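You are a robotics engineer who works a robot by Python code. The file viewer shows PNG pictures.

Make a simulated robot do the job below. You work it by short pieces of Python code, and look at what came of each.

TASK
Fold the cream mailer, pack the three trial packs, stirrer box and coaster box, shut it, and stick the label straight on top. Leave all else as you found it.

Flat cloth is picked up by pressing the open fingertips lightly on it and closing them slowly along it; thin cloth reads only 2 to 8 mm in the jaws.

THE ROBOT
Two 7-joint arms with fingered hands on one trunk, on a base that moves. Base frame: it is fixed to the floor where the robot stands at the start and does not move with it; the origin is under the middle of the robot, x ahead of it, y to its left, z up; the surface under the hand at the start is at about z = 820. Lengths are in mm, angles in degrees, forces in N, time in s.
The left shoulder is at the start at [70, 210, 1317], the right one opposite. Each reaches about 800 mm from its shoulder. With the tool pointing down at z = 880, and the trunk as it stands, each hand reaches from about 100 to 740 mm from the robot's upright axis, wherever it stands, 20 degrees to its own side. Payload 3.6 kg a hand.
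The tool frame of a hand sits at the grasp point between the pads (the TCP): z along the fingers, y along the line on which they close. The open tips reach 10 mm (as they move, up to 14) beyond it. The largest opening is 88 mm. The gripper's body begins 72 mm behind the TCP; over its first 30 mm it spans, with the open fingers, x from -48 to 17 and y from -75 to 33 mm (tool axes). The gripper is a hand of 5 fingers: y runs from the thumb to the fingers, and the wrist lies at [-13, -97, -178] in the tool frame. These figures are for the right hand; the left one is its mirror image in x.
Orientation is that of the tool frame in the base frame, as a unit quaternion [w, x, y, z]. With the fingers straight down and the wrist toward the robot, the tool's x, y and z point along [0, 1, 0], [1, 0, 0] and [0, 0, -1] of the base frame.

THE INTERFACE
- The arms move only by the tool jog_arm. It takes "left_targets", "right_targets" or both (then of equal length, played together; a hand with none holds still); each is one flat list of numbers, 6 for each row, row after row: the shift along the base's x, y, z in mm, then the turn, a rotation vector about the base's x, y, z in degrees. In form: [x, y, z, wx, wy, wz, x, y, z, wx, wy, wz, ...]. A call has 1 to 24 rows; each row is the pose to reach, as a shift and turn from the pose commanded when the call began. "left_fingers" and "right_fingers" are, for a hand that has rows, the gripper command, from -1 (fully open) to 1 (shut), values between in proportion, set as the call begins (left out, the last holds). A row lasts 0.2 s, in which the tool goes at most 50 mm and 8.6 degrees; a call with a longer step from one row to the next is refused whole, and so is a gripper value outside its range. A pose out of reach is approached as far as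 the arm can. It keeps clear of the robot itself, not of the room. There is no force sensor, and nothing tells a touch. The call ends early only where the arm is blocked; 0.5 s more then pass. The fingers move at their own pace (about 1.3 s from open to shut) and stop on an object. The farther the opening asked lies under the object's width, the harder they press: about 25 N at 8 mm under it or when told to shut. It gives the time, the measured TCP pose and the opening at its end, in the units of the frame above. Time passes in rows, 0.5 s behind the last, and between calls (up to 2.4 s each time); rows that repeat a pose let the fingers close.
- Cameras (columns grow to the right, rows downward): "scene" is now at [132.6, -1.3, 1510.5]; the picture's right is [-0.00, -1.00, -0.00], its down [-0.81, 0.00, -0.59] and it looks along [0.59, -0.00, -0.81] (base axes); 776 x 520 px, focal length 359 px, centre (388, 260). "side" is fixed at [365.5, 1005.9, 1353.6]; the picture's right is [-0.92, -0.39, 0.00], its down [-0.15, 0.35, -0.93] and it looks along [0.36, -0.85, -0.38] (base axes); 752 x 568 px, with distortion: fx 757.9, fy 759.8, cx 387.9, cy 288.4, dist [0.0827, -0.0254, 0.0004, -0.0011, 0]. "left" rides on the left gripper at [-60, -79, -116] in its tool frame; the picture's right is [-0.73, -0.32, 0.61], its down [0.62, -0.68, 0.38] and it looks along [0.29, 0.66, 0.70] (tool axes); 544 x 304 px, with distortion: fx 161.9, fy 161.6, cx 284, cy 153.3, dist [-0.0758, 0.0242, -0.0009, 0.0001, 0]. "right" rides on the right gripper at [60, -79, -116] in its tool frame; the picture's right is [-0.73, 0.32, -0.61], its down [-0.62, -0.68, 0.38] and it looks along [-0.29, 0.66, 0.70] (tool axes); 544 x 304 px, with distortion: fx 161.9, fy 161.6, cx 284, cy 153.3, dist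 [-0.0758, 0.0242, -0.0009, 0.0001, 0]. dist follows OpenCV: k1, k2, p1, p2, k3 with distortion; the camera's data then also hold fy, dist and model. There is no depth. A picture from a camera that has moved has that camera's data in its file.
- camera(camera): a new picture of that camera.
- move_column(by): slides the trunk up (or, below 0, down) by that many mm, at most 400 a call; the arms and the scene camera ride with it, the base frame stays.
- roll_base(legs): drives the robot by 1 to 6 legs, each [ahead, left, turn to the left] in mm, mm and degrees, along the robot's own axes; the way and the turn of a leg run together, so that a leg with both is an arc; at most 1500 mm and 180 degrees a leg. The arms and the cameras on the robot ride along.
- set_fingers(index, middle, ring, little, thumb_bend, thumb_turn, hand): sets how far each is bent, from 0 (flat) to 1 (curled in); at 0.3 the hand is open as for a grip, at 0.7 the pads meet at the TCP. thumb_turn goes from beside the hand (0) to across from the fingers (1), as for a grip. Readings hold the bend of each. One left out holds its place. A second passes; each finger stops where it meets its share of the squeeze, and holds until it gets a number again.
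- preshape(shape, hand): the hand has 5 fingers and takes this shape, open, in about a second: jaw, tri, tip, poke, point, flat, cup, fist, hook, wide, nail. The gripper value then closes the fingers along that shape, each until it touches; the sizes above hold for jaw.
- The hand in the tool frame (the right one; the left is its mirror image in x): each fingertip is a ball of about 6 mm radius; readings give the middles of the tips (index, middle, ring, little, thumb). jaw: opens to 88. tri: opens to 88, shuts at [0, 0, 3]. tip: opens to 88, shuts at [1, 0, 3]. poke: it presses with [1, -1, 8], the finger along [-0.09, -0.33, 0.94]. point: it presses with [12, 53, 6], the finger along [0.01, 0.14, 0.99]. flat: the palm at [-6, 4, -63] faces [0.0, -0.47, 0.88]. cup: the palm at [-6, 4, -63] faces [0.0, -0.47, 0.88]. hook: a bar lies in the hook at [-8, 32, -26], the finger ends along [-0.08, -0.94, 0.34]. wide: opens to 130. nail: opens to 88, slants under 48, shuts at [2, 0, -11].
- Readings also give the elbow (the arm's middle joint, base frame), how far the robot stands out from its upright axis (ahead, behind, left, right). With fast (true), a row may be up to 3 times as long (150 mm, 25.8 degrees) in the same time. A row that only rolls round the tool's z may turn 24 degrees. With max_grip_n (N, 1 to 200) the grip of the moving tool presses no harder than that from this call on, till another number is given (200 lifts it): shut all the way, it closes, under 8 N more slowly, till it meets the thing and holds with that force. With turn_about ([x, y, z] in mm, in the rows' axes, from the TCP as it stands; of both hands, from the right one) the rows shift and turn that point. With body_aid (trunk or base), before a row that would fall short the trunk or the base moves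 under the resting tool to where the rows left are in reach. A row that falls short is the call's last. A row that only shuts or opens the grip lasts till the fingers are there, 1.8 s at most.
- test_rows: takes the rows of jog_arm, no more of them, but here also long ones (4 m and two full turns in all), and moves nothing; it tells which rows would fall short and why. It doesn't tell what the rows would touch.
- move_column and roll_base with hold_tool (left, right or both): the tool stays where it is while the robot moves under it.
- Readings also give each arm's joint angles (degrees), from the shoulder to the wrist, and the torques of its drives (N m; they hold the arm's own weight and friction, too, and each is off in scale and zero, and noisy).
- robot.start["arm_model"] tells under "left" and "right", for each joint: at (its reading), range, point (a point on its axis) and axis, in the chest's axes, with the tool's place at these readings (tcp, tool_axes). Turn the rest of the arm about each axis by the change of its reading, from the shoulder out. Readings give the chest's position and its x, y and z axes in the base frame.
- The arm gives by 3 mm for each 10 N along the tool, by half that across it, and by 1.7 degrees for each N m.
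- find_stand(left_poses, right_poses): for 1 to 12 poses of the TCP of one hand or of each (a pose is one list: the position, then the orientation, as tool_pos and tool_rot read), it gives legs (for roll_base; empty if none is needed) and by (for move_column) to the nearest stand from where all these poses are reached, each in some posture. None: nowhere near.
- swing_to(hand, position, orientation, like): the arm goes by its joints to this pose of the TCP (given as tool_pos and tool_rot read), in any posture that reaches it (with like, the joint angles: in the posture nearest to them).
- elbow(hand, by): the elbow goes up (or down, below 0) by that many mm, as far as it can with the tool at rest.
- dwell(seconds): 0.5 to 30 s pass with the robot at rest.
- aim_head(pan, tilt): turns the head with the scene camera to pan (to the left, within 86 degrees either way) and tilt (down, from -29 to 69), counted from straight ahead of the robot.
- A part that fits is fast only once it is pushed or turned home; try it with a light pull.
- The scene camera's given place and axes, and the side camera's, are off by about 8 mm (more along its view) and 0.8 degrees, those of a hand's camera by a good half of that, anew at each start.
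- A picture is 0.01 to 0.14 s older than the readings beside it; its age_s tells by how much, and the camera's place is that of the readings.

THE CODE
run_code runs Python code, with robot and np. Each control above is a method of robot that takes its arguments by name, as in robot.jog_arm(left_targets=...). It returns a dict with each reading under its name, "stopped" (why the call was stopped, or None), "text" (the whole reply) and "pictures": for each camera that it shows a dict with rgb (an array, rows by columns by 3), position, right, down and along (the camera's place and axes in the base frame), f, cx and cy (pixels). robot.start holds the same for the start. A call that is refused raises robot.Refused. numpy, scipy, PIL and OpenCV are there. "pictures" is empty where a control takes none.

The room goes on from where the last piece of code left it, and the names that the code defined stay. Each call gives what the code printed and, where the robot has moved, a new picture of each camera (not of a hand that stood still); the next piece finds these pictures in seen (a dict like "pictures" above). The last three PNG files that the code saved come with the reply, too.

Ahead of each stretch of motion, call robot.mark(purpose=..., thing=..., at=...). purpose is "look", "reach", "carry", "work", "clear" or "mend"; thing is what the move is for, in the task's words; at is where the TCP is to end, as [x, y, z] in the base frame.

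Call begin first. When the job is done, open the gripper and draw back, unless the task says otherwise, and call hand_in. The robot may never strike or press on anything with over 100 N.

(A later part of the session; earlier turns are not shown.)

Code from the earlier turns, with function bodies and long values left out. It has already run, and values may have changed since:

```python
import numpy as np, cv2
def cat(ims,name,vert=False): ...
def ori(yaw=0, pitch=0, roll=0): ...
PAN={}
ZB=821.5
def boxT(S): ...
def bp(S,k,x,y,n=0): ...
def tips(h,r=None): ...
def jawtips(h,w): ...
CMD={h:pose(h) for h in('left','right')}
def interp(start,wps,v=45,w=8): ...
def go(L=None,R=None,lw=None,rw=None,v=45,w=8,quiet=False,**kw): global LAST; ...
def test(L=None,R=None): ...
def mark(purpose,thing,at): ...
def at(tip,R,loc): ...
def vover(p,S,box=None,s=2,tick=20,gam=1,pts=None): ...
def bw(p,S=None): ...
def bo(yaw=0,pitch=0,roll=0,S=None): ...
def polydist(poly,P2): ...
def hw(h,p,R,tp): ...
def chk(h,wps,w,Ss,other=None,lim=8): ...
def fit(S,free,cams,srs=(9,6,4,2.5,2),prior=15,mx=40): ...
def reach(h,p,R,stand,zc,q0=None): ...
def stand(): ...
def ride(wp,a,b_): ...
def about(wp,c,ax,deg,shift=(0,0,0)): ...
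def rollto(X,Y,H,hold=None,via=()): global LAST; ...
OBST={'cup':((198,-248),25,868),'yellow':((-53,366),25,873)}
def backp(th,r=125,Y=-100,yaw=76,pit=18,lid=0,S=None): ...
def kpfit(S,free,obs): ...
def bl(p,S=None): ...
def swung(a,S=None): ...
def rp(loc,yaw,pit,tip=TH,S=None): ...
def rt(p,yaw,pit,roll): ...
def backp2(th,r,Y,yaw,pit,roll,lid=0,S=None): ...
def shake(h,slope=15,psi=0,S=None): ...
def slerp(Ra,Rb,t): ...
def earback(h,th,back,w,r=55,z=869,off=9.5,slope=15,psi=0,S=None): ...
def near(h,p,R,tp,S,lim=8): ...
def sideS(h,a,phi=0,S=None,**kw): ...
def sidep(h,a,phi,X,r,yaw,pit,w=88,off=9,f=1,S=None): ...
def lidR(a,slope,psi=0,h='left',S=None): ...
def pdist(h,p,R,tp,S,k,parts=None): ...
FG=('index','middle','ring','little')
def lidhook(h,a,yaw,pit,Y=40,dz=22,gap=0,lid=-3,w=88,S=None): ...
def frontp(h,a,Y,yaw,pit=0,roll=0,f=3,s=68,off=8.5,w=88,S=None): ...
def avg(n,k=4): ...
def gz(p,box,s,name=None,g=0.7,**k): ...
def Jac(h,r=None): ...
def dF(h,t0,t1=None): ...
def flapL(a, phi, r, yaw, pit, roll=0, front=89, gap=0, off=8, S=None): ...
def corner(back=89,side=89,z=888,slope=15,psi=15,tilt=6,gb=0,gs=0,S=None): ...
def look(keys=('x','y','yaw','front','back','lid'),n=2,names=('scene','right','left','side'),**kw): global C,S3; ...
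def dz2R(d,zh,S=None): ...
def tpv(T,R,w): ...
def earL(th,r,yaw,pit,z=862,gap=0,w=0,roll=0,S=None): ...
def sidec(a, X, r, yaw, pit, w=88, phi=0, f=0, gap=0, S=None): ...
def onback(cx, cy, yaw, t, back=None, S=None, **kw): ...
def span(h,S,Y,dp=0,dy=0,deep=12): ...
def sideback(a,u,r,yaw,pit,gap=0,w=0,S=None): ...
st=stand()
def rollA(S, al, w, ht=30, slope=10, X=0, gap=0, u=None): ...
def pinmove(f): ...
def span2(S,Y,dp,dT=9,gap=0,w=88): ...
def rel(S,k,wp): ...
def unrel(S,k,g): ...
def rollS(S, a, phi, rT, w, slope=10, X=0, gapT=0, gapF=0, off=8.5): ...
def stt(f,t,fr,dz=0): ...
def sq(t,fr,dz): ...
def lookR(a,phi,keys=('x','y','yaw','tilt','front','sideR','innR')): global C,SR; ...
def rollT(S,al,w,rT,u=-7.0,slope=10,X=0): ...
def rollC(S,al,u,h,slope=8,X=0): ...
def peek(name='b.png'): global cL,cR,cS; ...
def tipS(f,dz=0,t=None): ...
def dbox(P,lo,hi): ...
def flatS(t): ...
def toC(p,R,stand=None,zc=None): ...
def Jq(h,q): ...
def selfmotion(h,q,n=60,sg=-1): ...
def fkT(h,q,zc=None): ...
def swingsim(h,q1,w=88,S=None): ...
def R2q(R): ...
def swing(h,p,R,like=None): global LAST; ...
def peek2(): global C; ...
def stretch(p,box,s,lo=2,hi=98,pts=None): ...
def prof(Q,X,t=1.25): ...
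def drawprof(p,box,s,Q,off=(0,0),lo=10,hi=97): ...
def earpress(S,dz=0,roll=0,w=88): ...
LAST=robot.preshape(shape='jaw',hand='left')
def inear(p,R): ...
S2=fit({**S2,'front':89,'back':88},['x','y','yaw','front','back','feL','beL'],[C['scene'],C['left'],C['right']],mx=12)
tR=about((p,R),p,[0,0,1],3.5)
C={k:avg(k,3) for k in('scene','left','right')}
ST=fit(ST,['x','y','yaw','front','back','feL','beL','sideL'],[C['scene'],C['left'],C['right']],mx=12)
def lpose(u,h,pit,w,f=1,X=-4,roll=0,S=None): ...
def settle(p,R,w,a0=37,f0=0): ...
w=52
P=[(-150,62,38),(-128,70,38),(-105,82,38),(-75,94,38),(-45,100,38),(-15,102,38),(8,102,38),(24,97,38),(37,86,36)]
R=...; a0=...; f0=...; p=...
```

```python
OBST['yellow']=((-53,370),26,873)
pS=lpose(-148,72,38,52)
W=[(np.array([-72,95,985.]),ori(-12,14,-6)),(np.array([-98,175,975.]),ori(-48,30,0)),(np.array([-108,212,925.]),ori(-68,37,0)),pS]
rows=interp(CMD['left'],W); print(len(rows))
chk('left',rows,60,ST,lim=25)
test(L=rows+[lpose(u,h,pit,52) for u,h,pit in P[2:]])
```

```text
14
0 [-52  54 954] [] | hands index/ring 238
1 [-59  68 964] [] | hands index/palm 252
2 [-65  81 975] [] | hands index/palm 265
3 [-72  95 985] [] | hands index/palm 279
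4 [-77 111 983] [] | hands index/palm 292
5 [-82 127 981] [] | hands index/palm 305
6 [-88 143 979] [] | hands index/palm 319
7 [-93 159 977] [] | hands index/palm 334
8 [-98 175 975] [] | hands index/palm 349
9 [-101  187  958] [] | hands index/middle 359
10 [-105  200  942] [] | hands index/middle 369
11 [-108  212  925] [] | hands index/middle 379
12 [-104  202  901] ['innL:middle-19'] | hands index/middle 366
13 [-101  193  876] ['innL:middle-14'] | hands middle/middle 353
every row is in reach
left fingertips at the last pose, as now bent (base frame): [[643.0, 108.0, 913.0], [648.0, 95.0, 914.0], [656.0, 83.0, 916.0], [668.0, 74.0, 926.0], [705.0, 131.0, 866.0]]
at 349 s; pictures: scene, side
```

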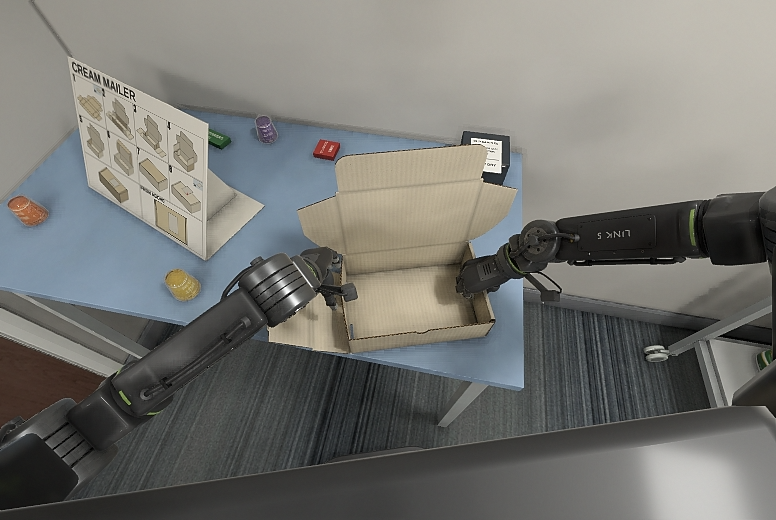

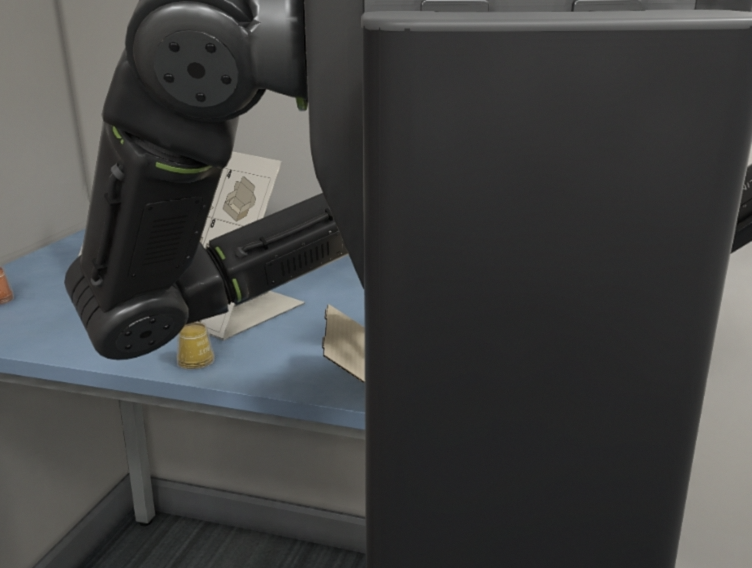

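```python
mark('reach','cream mailer, left side roll',pS[0])
go(L=W,lw=52,max_grip_n=18)
mark('work','cream mailer, left side roll',lpose(37,86,36,52)[0])
go(L=[(*lpose(u,h,pit,52),16) for u,h,pit in[(-128,74,38),(-105,84,38),(-75,95,38),(-45,100,38)]])
def lookL(a,phi,keys=('x','y','yaw','front','back','sideL','innL'),S=None):
    global C,SL
    C={k:avg(k,3) for k in('scene','left','right')}
    SL=fit(sideS('left',a,phi,S or ST),list(keys),[C['scene'],C['left'],C['right']],mx=25); print(SL)
    T=np.array([bl(x,SL) for x in tips('left')]); print('tips u,h',np.c_[132.5-T[:,1],T[:,2]-ZB].round(1).tolist(),LAST['left_width'])
    vover(C['scene'],SL,(240,170,520,380),3.5).save('a.png')
    cat([vover(C['left'],SL,(150,60,450,304),2.6),vover(C['right'],SL,(200,0,440,200),3.2)],'c.png')
lookL(64,21)
```

```text
left p [-102.1  193.2  876.8] ypr [-71.4  38.1   0. ] err [-1.5  0.6  0.6] [-0.1 -0.1  0.3] w 52.7 q [62, 45, -123, 62, 15, 66, 35]
left p [-68.8  96.3 905.6] ypr [-71.2  38.1  -0. ] err [-0.6  1.4  1.4] [-0.1 -0.   0.5] w 51.8 q [66, 42, -120, 78, 15, 48, 38]
{'x': -0.5, 'y': -97.9, 'yaw': 17.8, 'front': 88.6, 'feL': 83.8, 'feR': 90, 'back': 89.4, 'lid': -2.4, 'beR': 90, 'sideR': 90, 'stripR': 90.0, 'innR': 90.0, 'beL': 84.1, 'tilt': 0, 'z': 0, 'roll': 0, 'sideL': 71.8, 'innL': -8.3, 'stripL': 10.5}
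tips u,h [[-47.4, 100.8], [-47.6, 101.0], [-48.3, 103.6], [-54.8, 109.7], [-97.3, 60.7]] 51.8
at 356 s; pictures: scene, left, side, a.png, c.png
```

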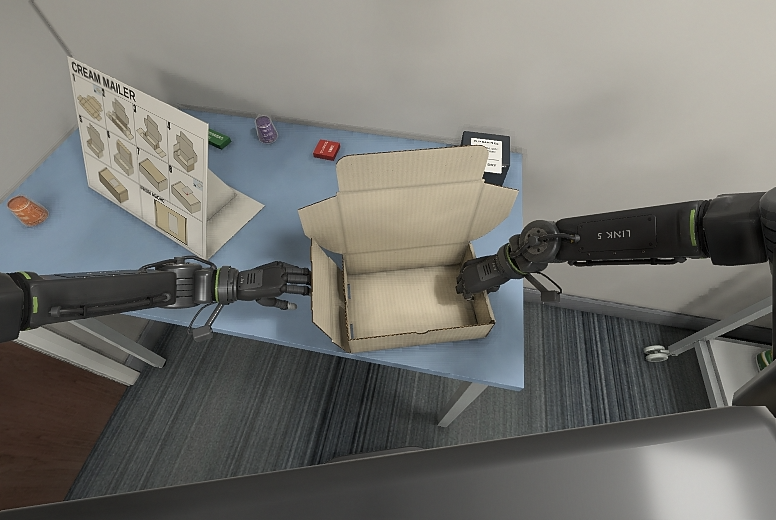

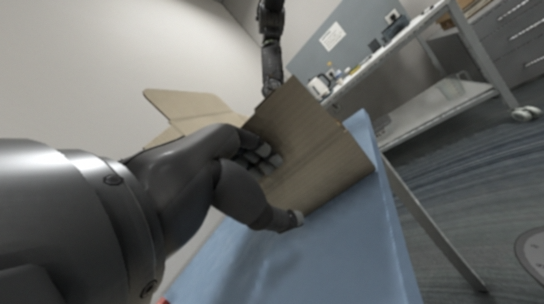

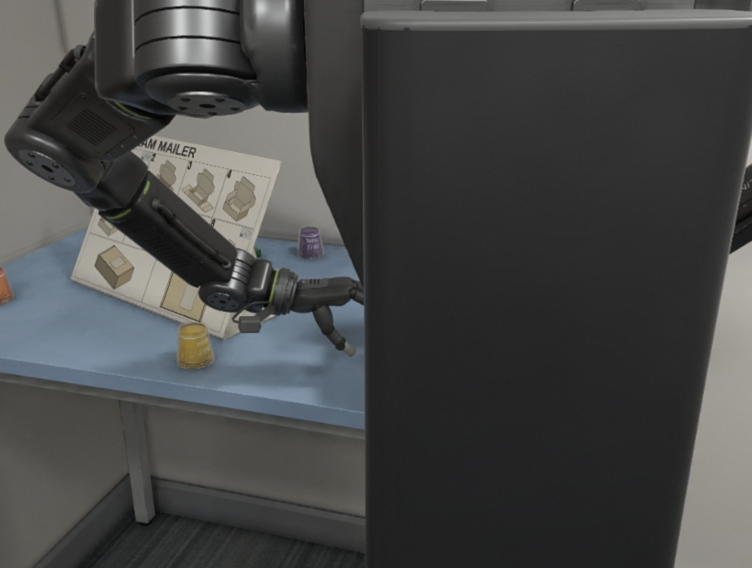

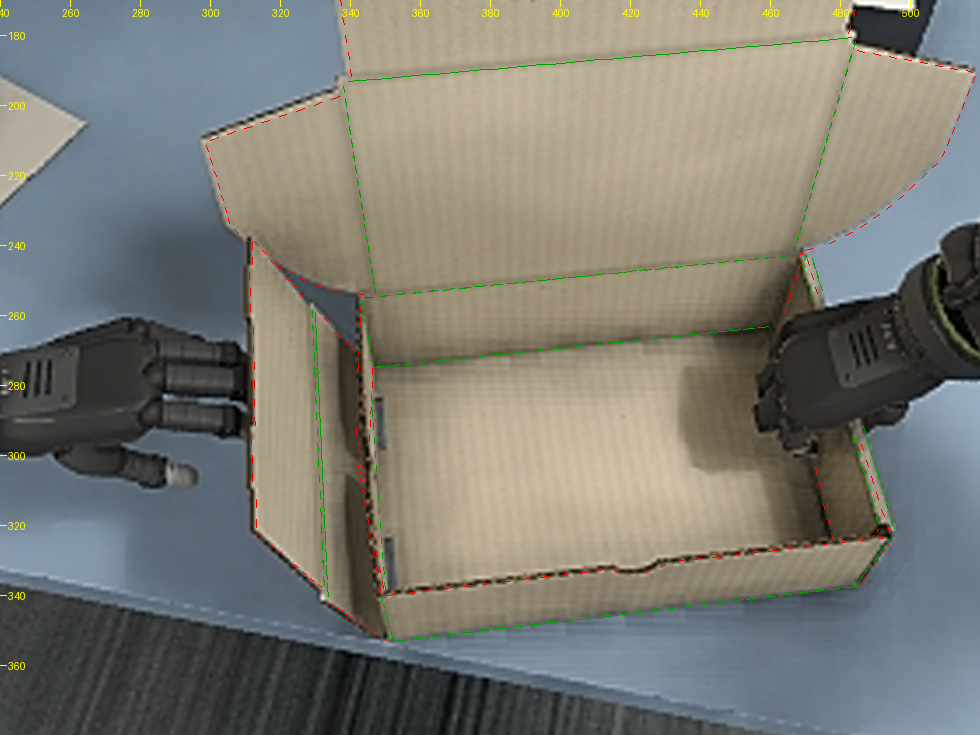

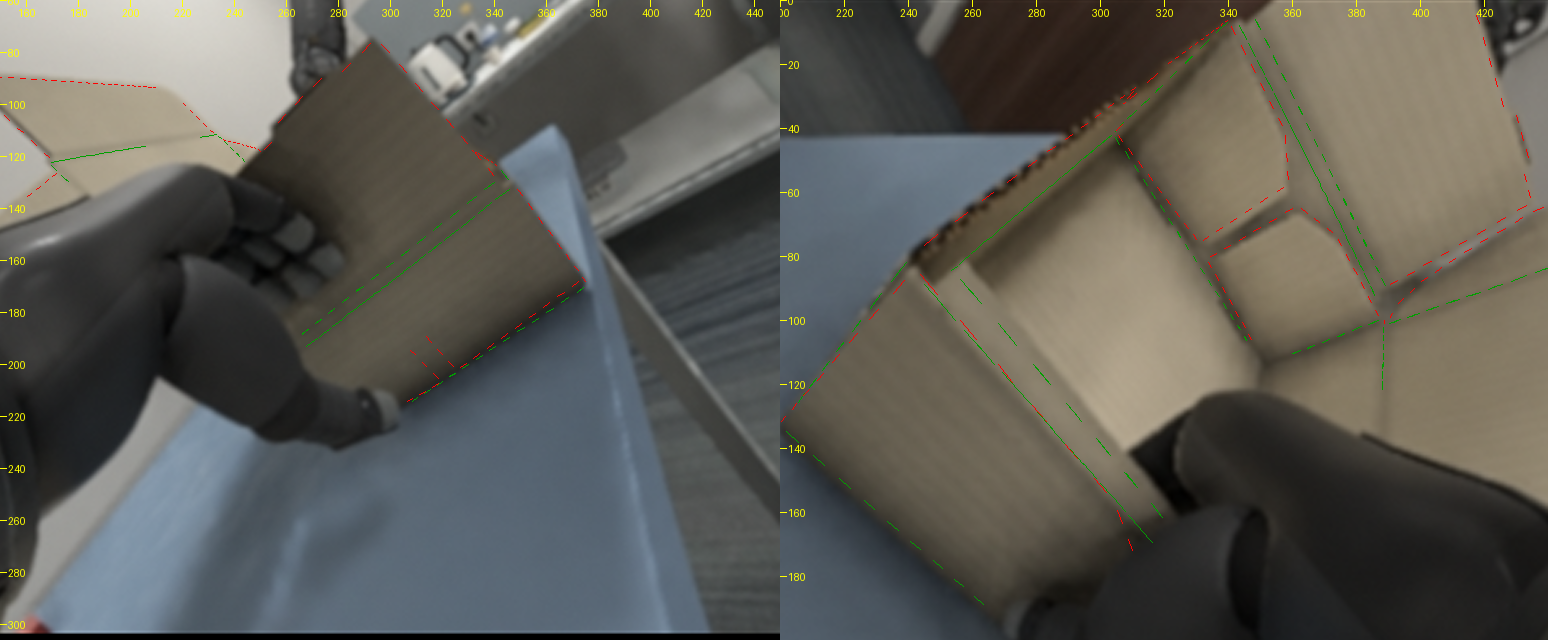

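```python
ST={**ST,'x':SL['x'],'y':SL['y'],'yaw':SL['yaw']}
go(L=[(*lpose(u,h,pit,52),12) for u,h,pit in[(-15,102,38),(6,101,38),(17,98,38)]])
lookL(90,55,('x','y','yaw','front','back','stripL','innL'))
l=avg('left',6); gz(l,(270,90,370,190),8,'b.png',g=0.6)
```

```text
left p [-49.5  38.6 906. ] ypr [-72.   38.2  -0.1] err [-1.6  2.   3.8] [-0.2  0.   0.2] w 51.2 q [65, 36, -117, 79, 16, 41, 38]
{'x': -0.6, 'y': -100.4, 'yaw': 17.6, 'front': 88.5, 'feL': 83.8, 'feR': 90, 'back': 89.2, 'lid': -2.4, 'beR': 90, 'sideR': 90, 'stripR': 90.0, 'innR': 90.0, 'beL': 84.1, 'tilt': 0, 'z': 0, 'roll': 0, 'sideL': 90, 'innL': 19.4, 'stripL': 30.2}
tips u,h [[9.4, 99.3], [11.9, 101.4], [10.4, 104.0], [4.0, 110.1], [-38.7, 61.1]] 51.2
at 357 s; pictures: scene, left, side, a.png, c.png, b.png
```

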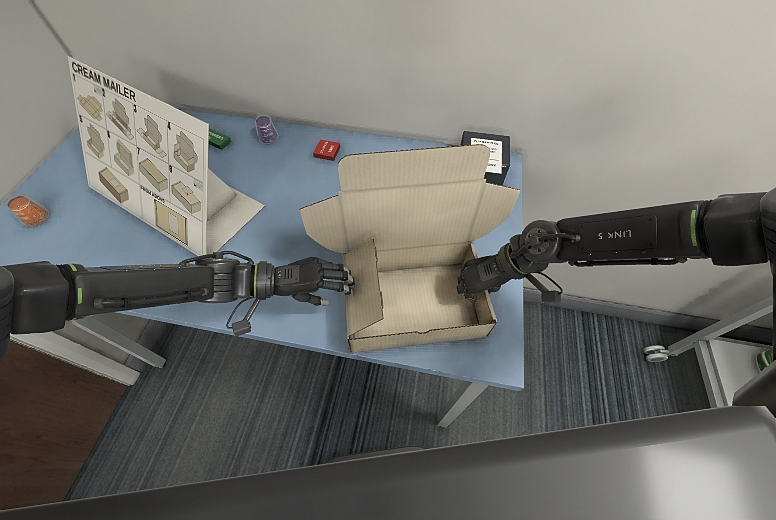

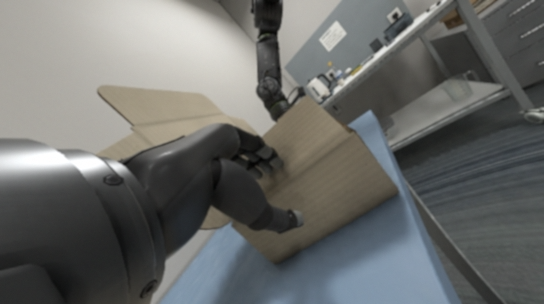

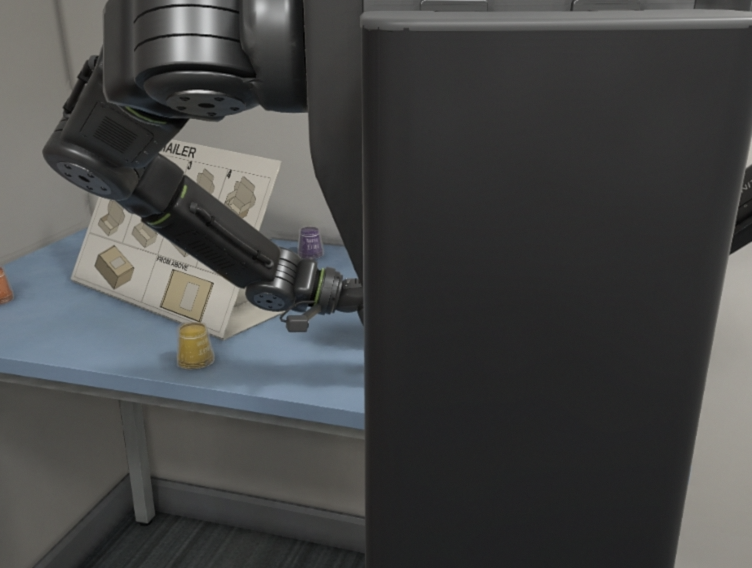

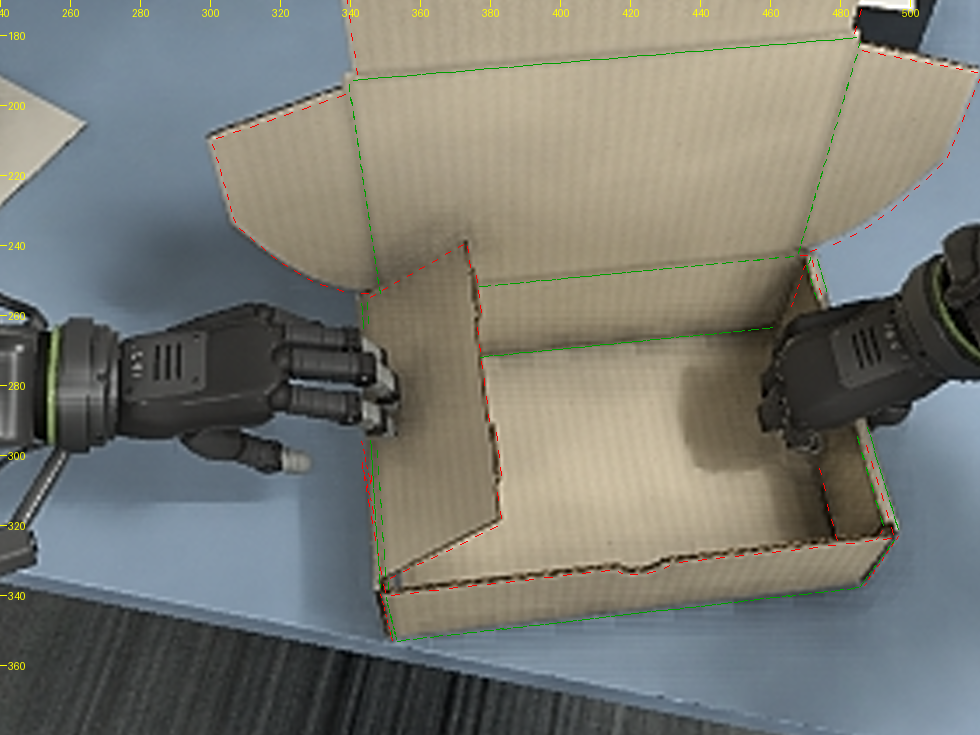

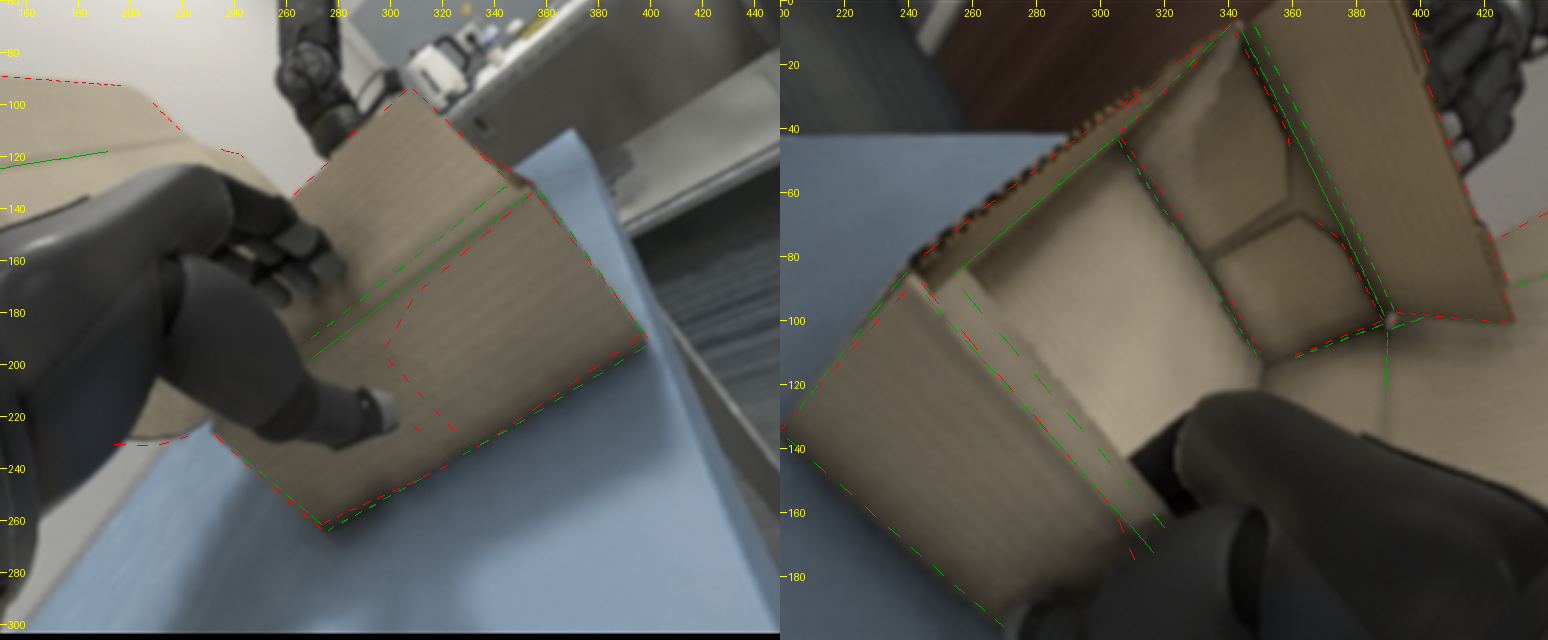

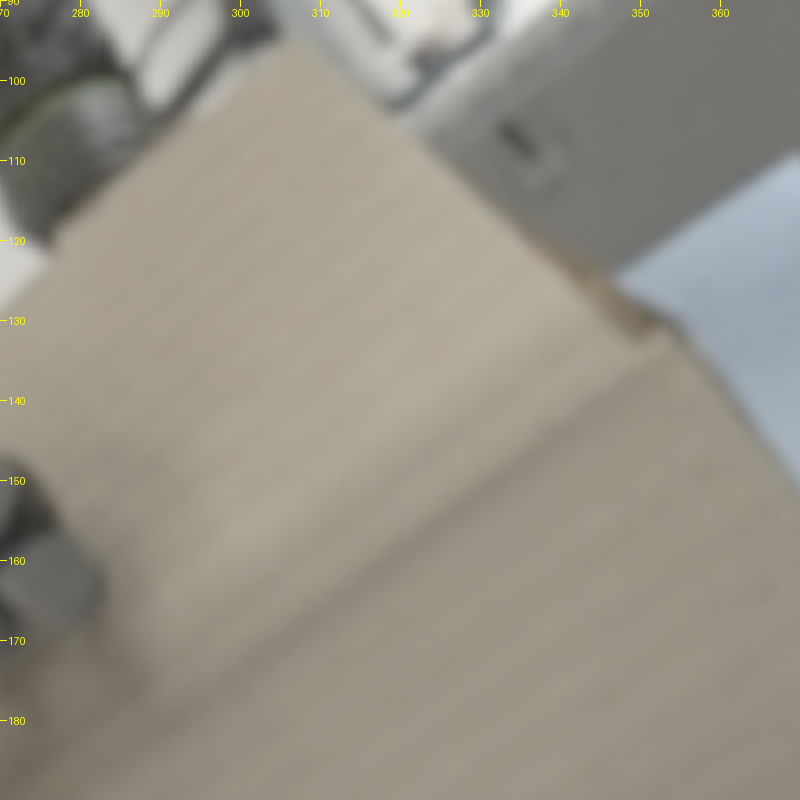

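```python
ST={**ST,'x':SL['x'],'y':SL['y'],'yaw':SL['yaw']}
def rollL(a,phi,rT,w,X=-4,gapT=0,gapF=0,S=None):
    Q=sideS('left',a,phi,S); Q['stripL']=min(phi/2+6,90); Q['innL']=phi-Q['stripL']; tp=jawtips('left',w); T=bp(Q,'sideL',X,132.5+rT,-8.5-gapT)
    for al in np.arange(60,-45,-0.5):
        R=bo(-90,al,S=S); p=at(T,R,tp[4])
        if min(pdist('left',p,R,tp,Q,k,FG) for k in('innL','stripL'))<=gapF: return p,R,al
seq=((106,45),(117,44),(128,43),(138,42))
WL=[rollL(90,phi,rT,51.5,gapT=-1,gapF=-1) for phi,rT in seq]; print([(x[0].round(),x[2]) for x in WL])
W=[(*lpose(28,93,38,52),10),(*lpose(38,85,36,52),10)]+[(*x[:2],10) for x in WL]
chk('left',[x[:2] for x in W],52,[sideS('left',90,f) for f in(78,97,106,117,128,138)],lim=5)
go(L=W,w=6.5)
lookL(90,138,('x','y','yaw','front','back','innL'))
```

```text
[(array([-39.,   6., 884.]), np.float64(30.0)), (array([-38.,   4., 878.]), np.float64(19.5)), (array([-37.,   2., 870.]), np.float64(7.0)), (array([-37.,   2., 862.]), np.float64(-5.5))]
0 [-44  24 897] ['innL:middle--3'] | hands middle/middle 182
1 [-41  15 890] ['feL:thumb--0', 'beL:thumb-5', 'innL:middle--1'] | hands middle/middle 171
2 [-39   6 884] ['feL:thumb--6', 'beL:thumb-2', 'sideL:thumb--1', 'innL:middle--1'] | hands middle/middle 159
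3 [-38   4 878] ['feL:thumb--6', 'beL:thumb-2', 'sideL:thumb--1', 'innL:middle--1'] | hands middle/middle 153
4 [-37   2 870] ['feL:thumb--6', 'beL:thumb-2', 'sideL:thumb--1', 'innL:middle--1'] | hands middle/middle 144
5 [-37   2 862] ['feL:thumb--7', 'beL:thumb-2', 'sideL:thumb--1', 'stripL:thumb--1', 'innL:middle--1'] | hands middle/middle 133
left p [-38.2   2.1 863.6] ypr [-72.2  -5.6  -0. ] err [-1.1  0.6  1.3] [0.1 0.1 0.2] w 53.2 q [90, 6, -147, 86, -15, 7, 100]
{'x': -1.1, 'y': -98.9, 'yaw': 17.6, 'front': 89.0, 'feL': 83.8, 'feR': 90, 'back': 88.8, 'lid': -2.4, 'beR': 90, 'sideR': 90, 'stripR': 90.0, 'innR': 90.0, 'beL': 84.1, 'tilt': 0, 'z': 0, 'roll': 0, 'sideL': 90, 'innL': 66.4, 'stripL': 69.0}
tips u,h [[56.4, 36.3], [56.0, 35.8], [56.7, 38.7], [56.4, 47.5], [-8.5, 41.7]] 53.2
at 361 s; pictures: scene, left, side, a.png, c.png
```

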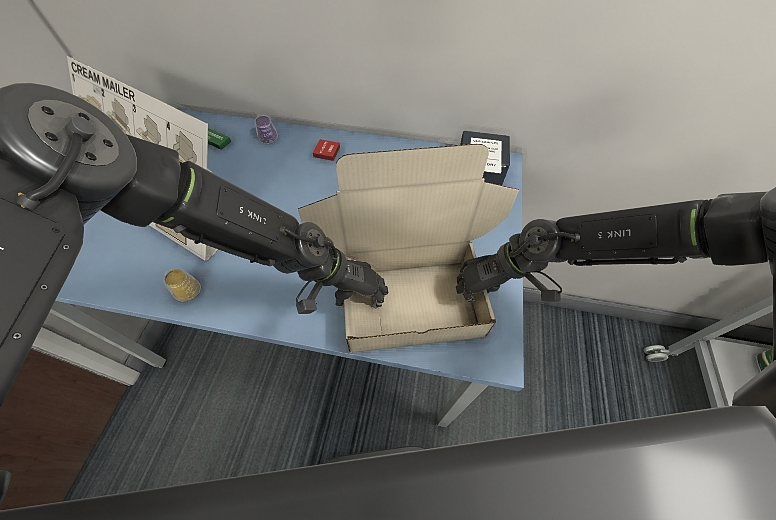

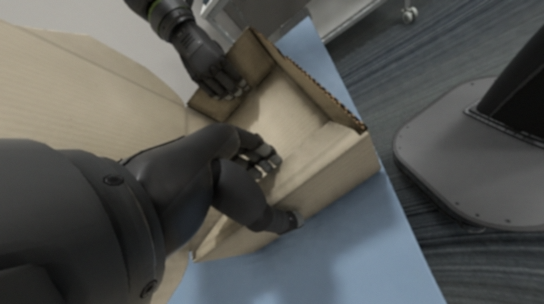

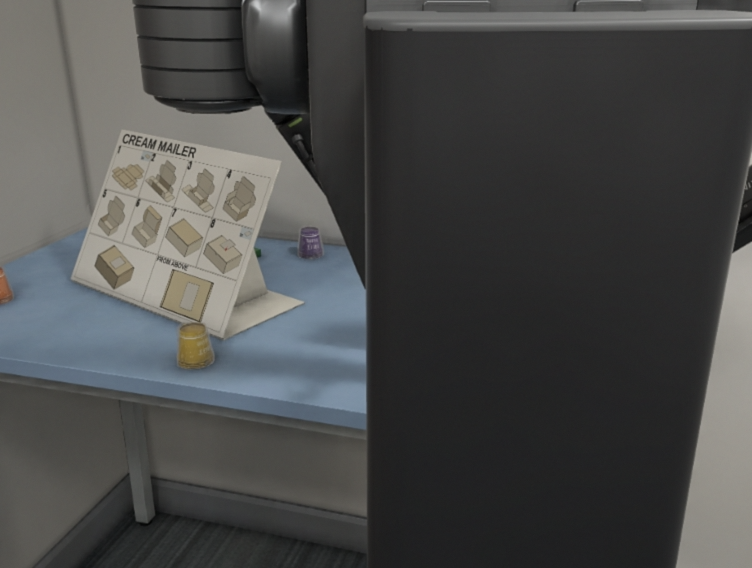

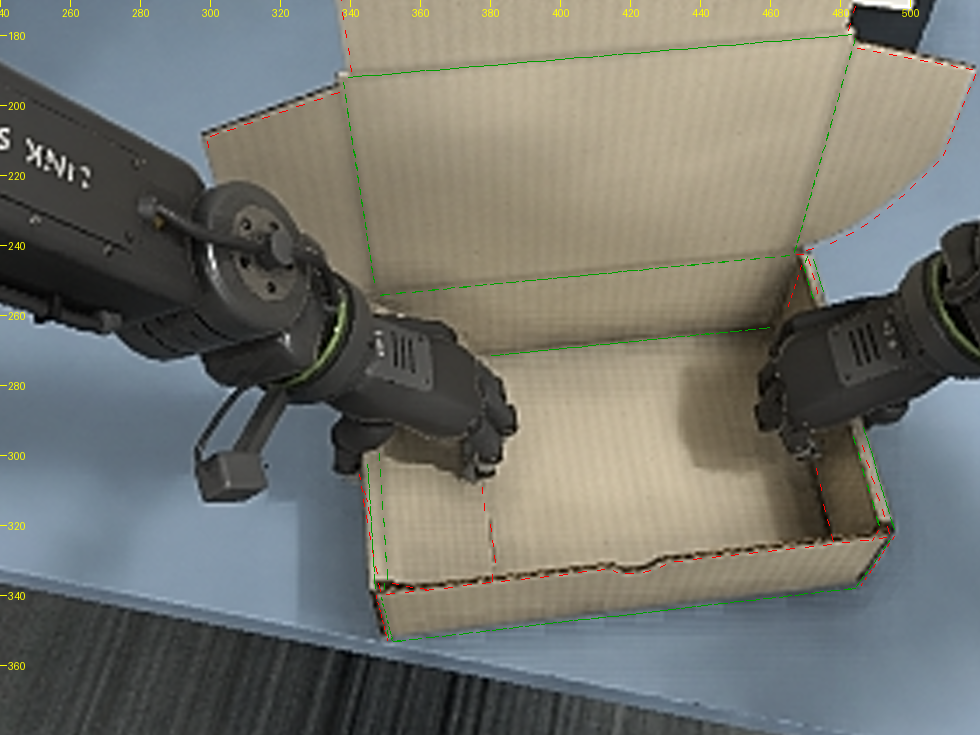

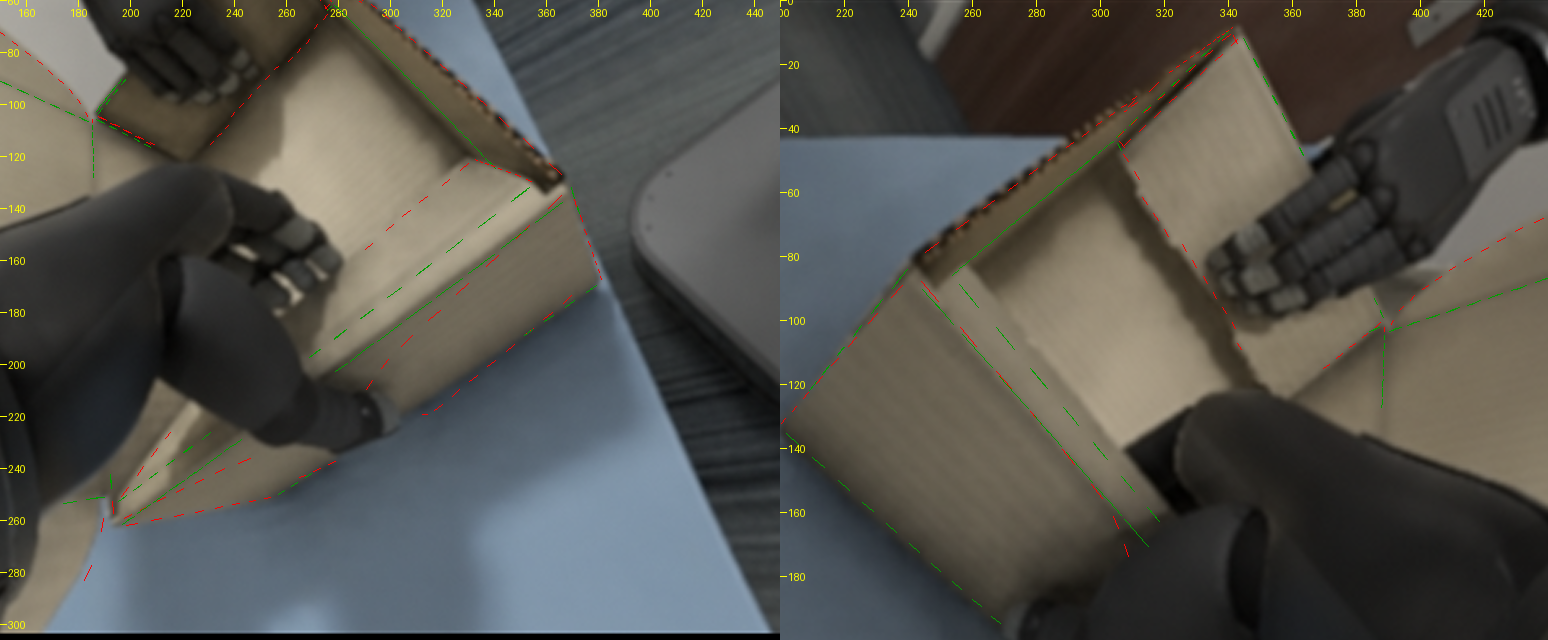

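```python
ST={**ST,'x':SL['x'],'y':SL['y'],'yaw':SL['yaw']}
def cL(al,u,h,X=-4): return bw([X,132.5-u,ZB+h]),bo(-90,al)
print(bl(CMD['left'][0]))
go(L=[(*cL(-6,16,34),5),(*cL(-6,11,28),4)],lw=30,max_grip_n=12)
def peekL():
    global C
    C={k:avg(k,4) for k in('scene','left','right')}
    T=np.array([bl(x) for x in tips('left')]); print('u,h',np.c_[132.5-T[:,1],T[:,2]-ZB].round(1).tolist(),'gap',(T[4,1]-T[:3,1]).round(1),LAST['left_width'])
    cat([gz(C['right'],(285,0,405,130),5,None),gz(C['left'],(300,100,400,200),6,None),gz(C['scene'],(325,260,385,360),6,None)],'c.png')
peekL()
```

```text
[ -3.98 106.64 862.28]
left p [-40.8  16.2 853.5] ypr [-72.4  -6.1   0.2] err [0.9 0.5 4. ] [ 0.1 -0.1 -0. ] w 26.9 q [88, 7, -147, 85, -16, 8, 98]
u,h [[27.9, 27.6], [30.2, 27.1], [27.2, 30.2], [30.0, 40.2], [-9.1, 32.3]] gap [37.  39.3 36.3] 26.9
at 362 s; pictures: scene, left, side, c.png
```

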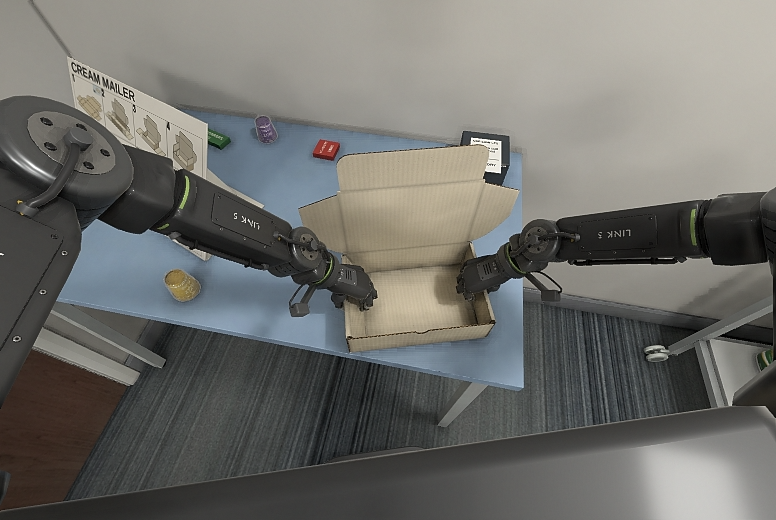

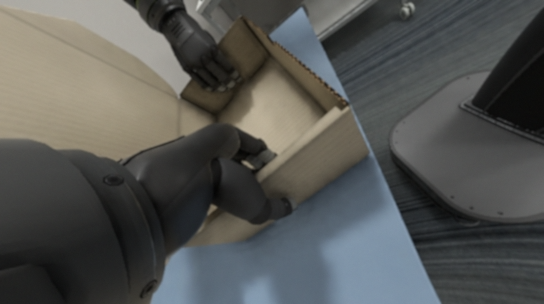

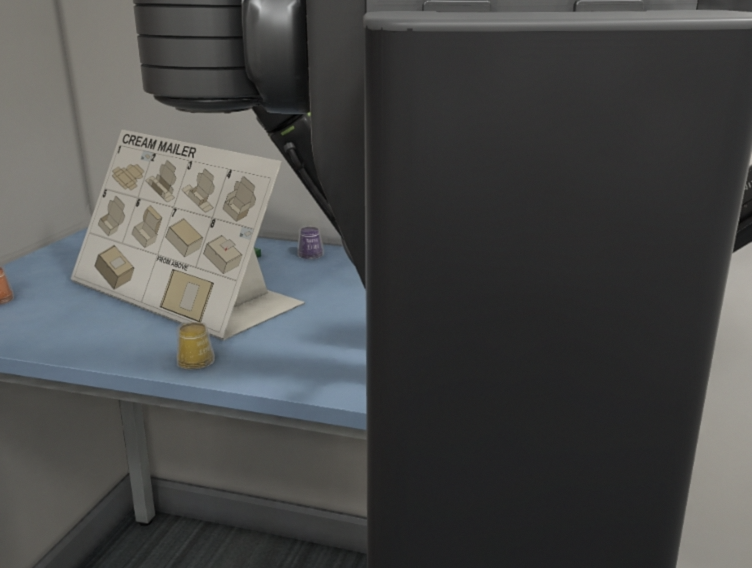

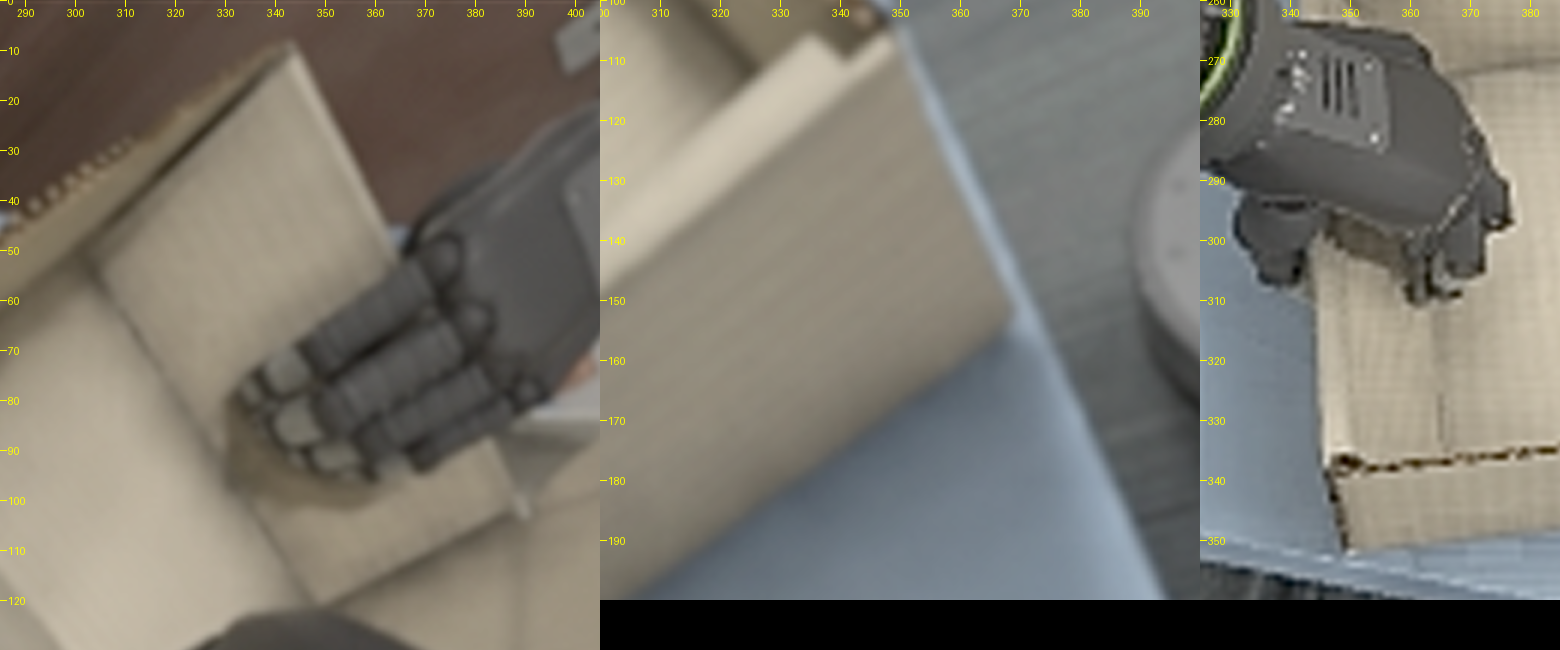

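```python
go(L=[(*cL(-4,3.5,29),3)]+[cL(-4,3.5,29)]*3,lw=0,max_grip_n=16)
peekL()
```

```text
left p [-43.   20.9 851.8] ypr [-72.5  -3.9   0.1] err [ 0.9 -1.9  1.3] [-0.1 -0.1 -0.1] w 22.7 q [86, 11, -144, 85, -18, 8, 95]
u,h [[22.9, 26.6], [25.0, 25.9], [23.7, 28.9], [20.6, 39.7], [-9.2, 31.2]] gap [32.1 34.1 32.9] 22.7
at 364 s; pictures: scene, left, side, c.png
```

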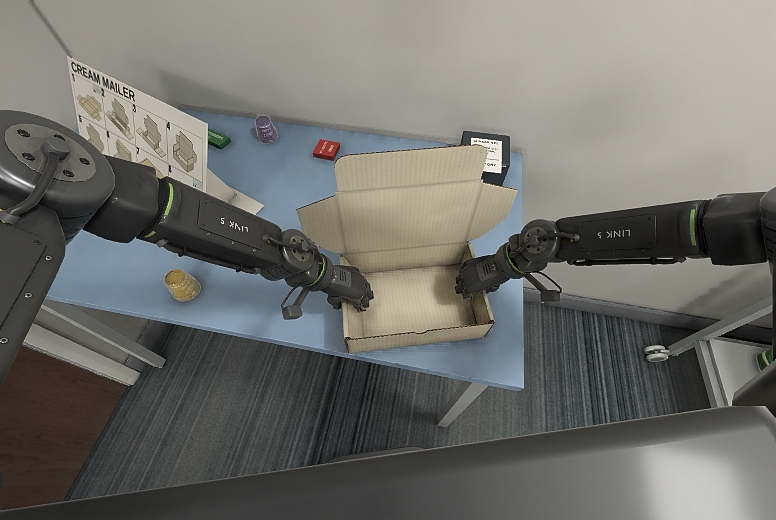

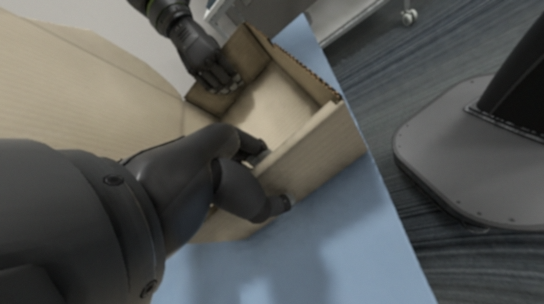

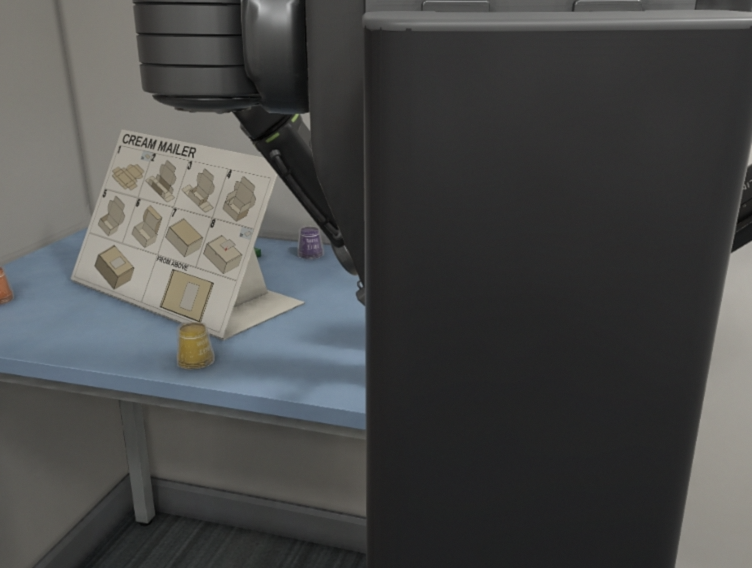

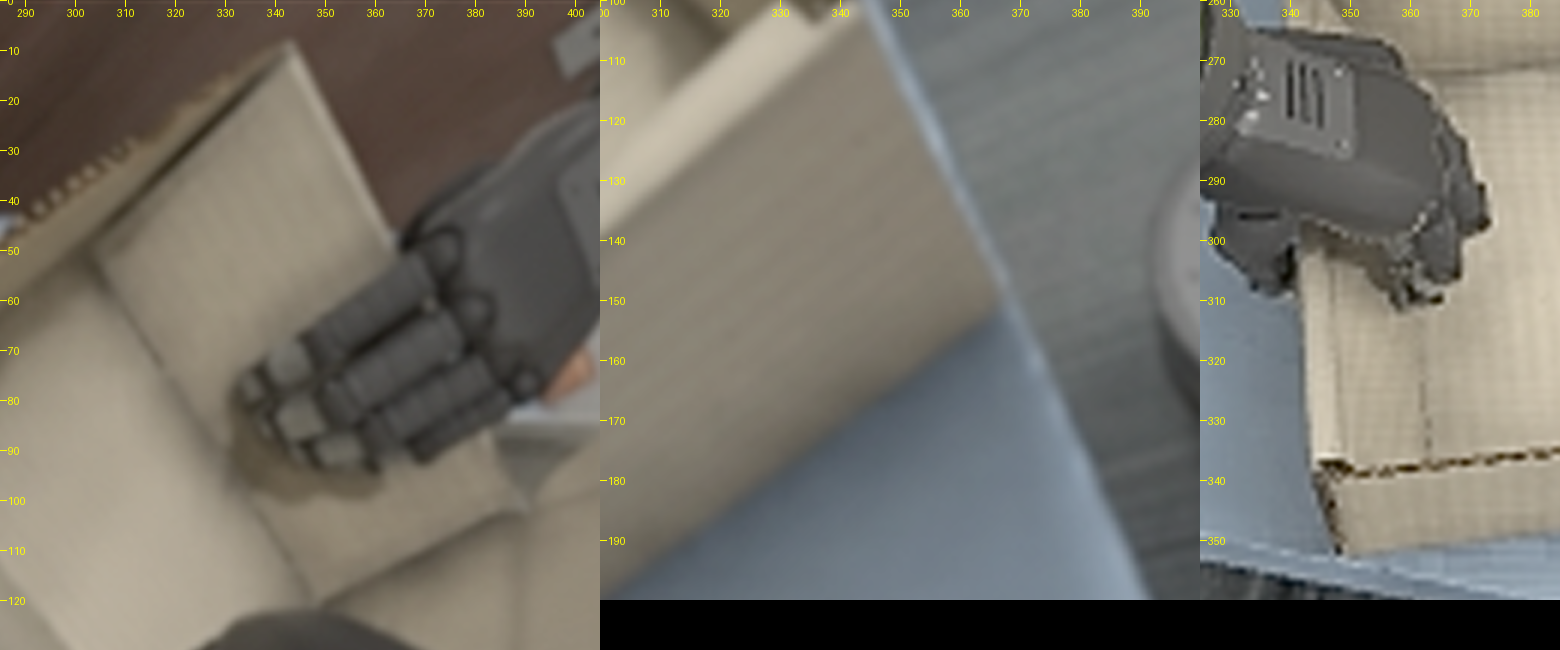

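```python
import inspect
peekL()
from PIL import Image
gz(C['scene'],(0,0,776,520),1.6,'a.png')
C['side']=avg('side',3)
gz(C['side'],(0,0,752,568),1.5,'b.png')
```

```text
u,h [[22.9, 26.6], [25.0, 25.9], [23.7, 28.9], [20.6, 39.7], [-9.2, 31.2]] gap [32.1 34.1 32.9] 22.7
at 364 s; pictures: c.png, a.png, b.png
```

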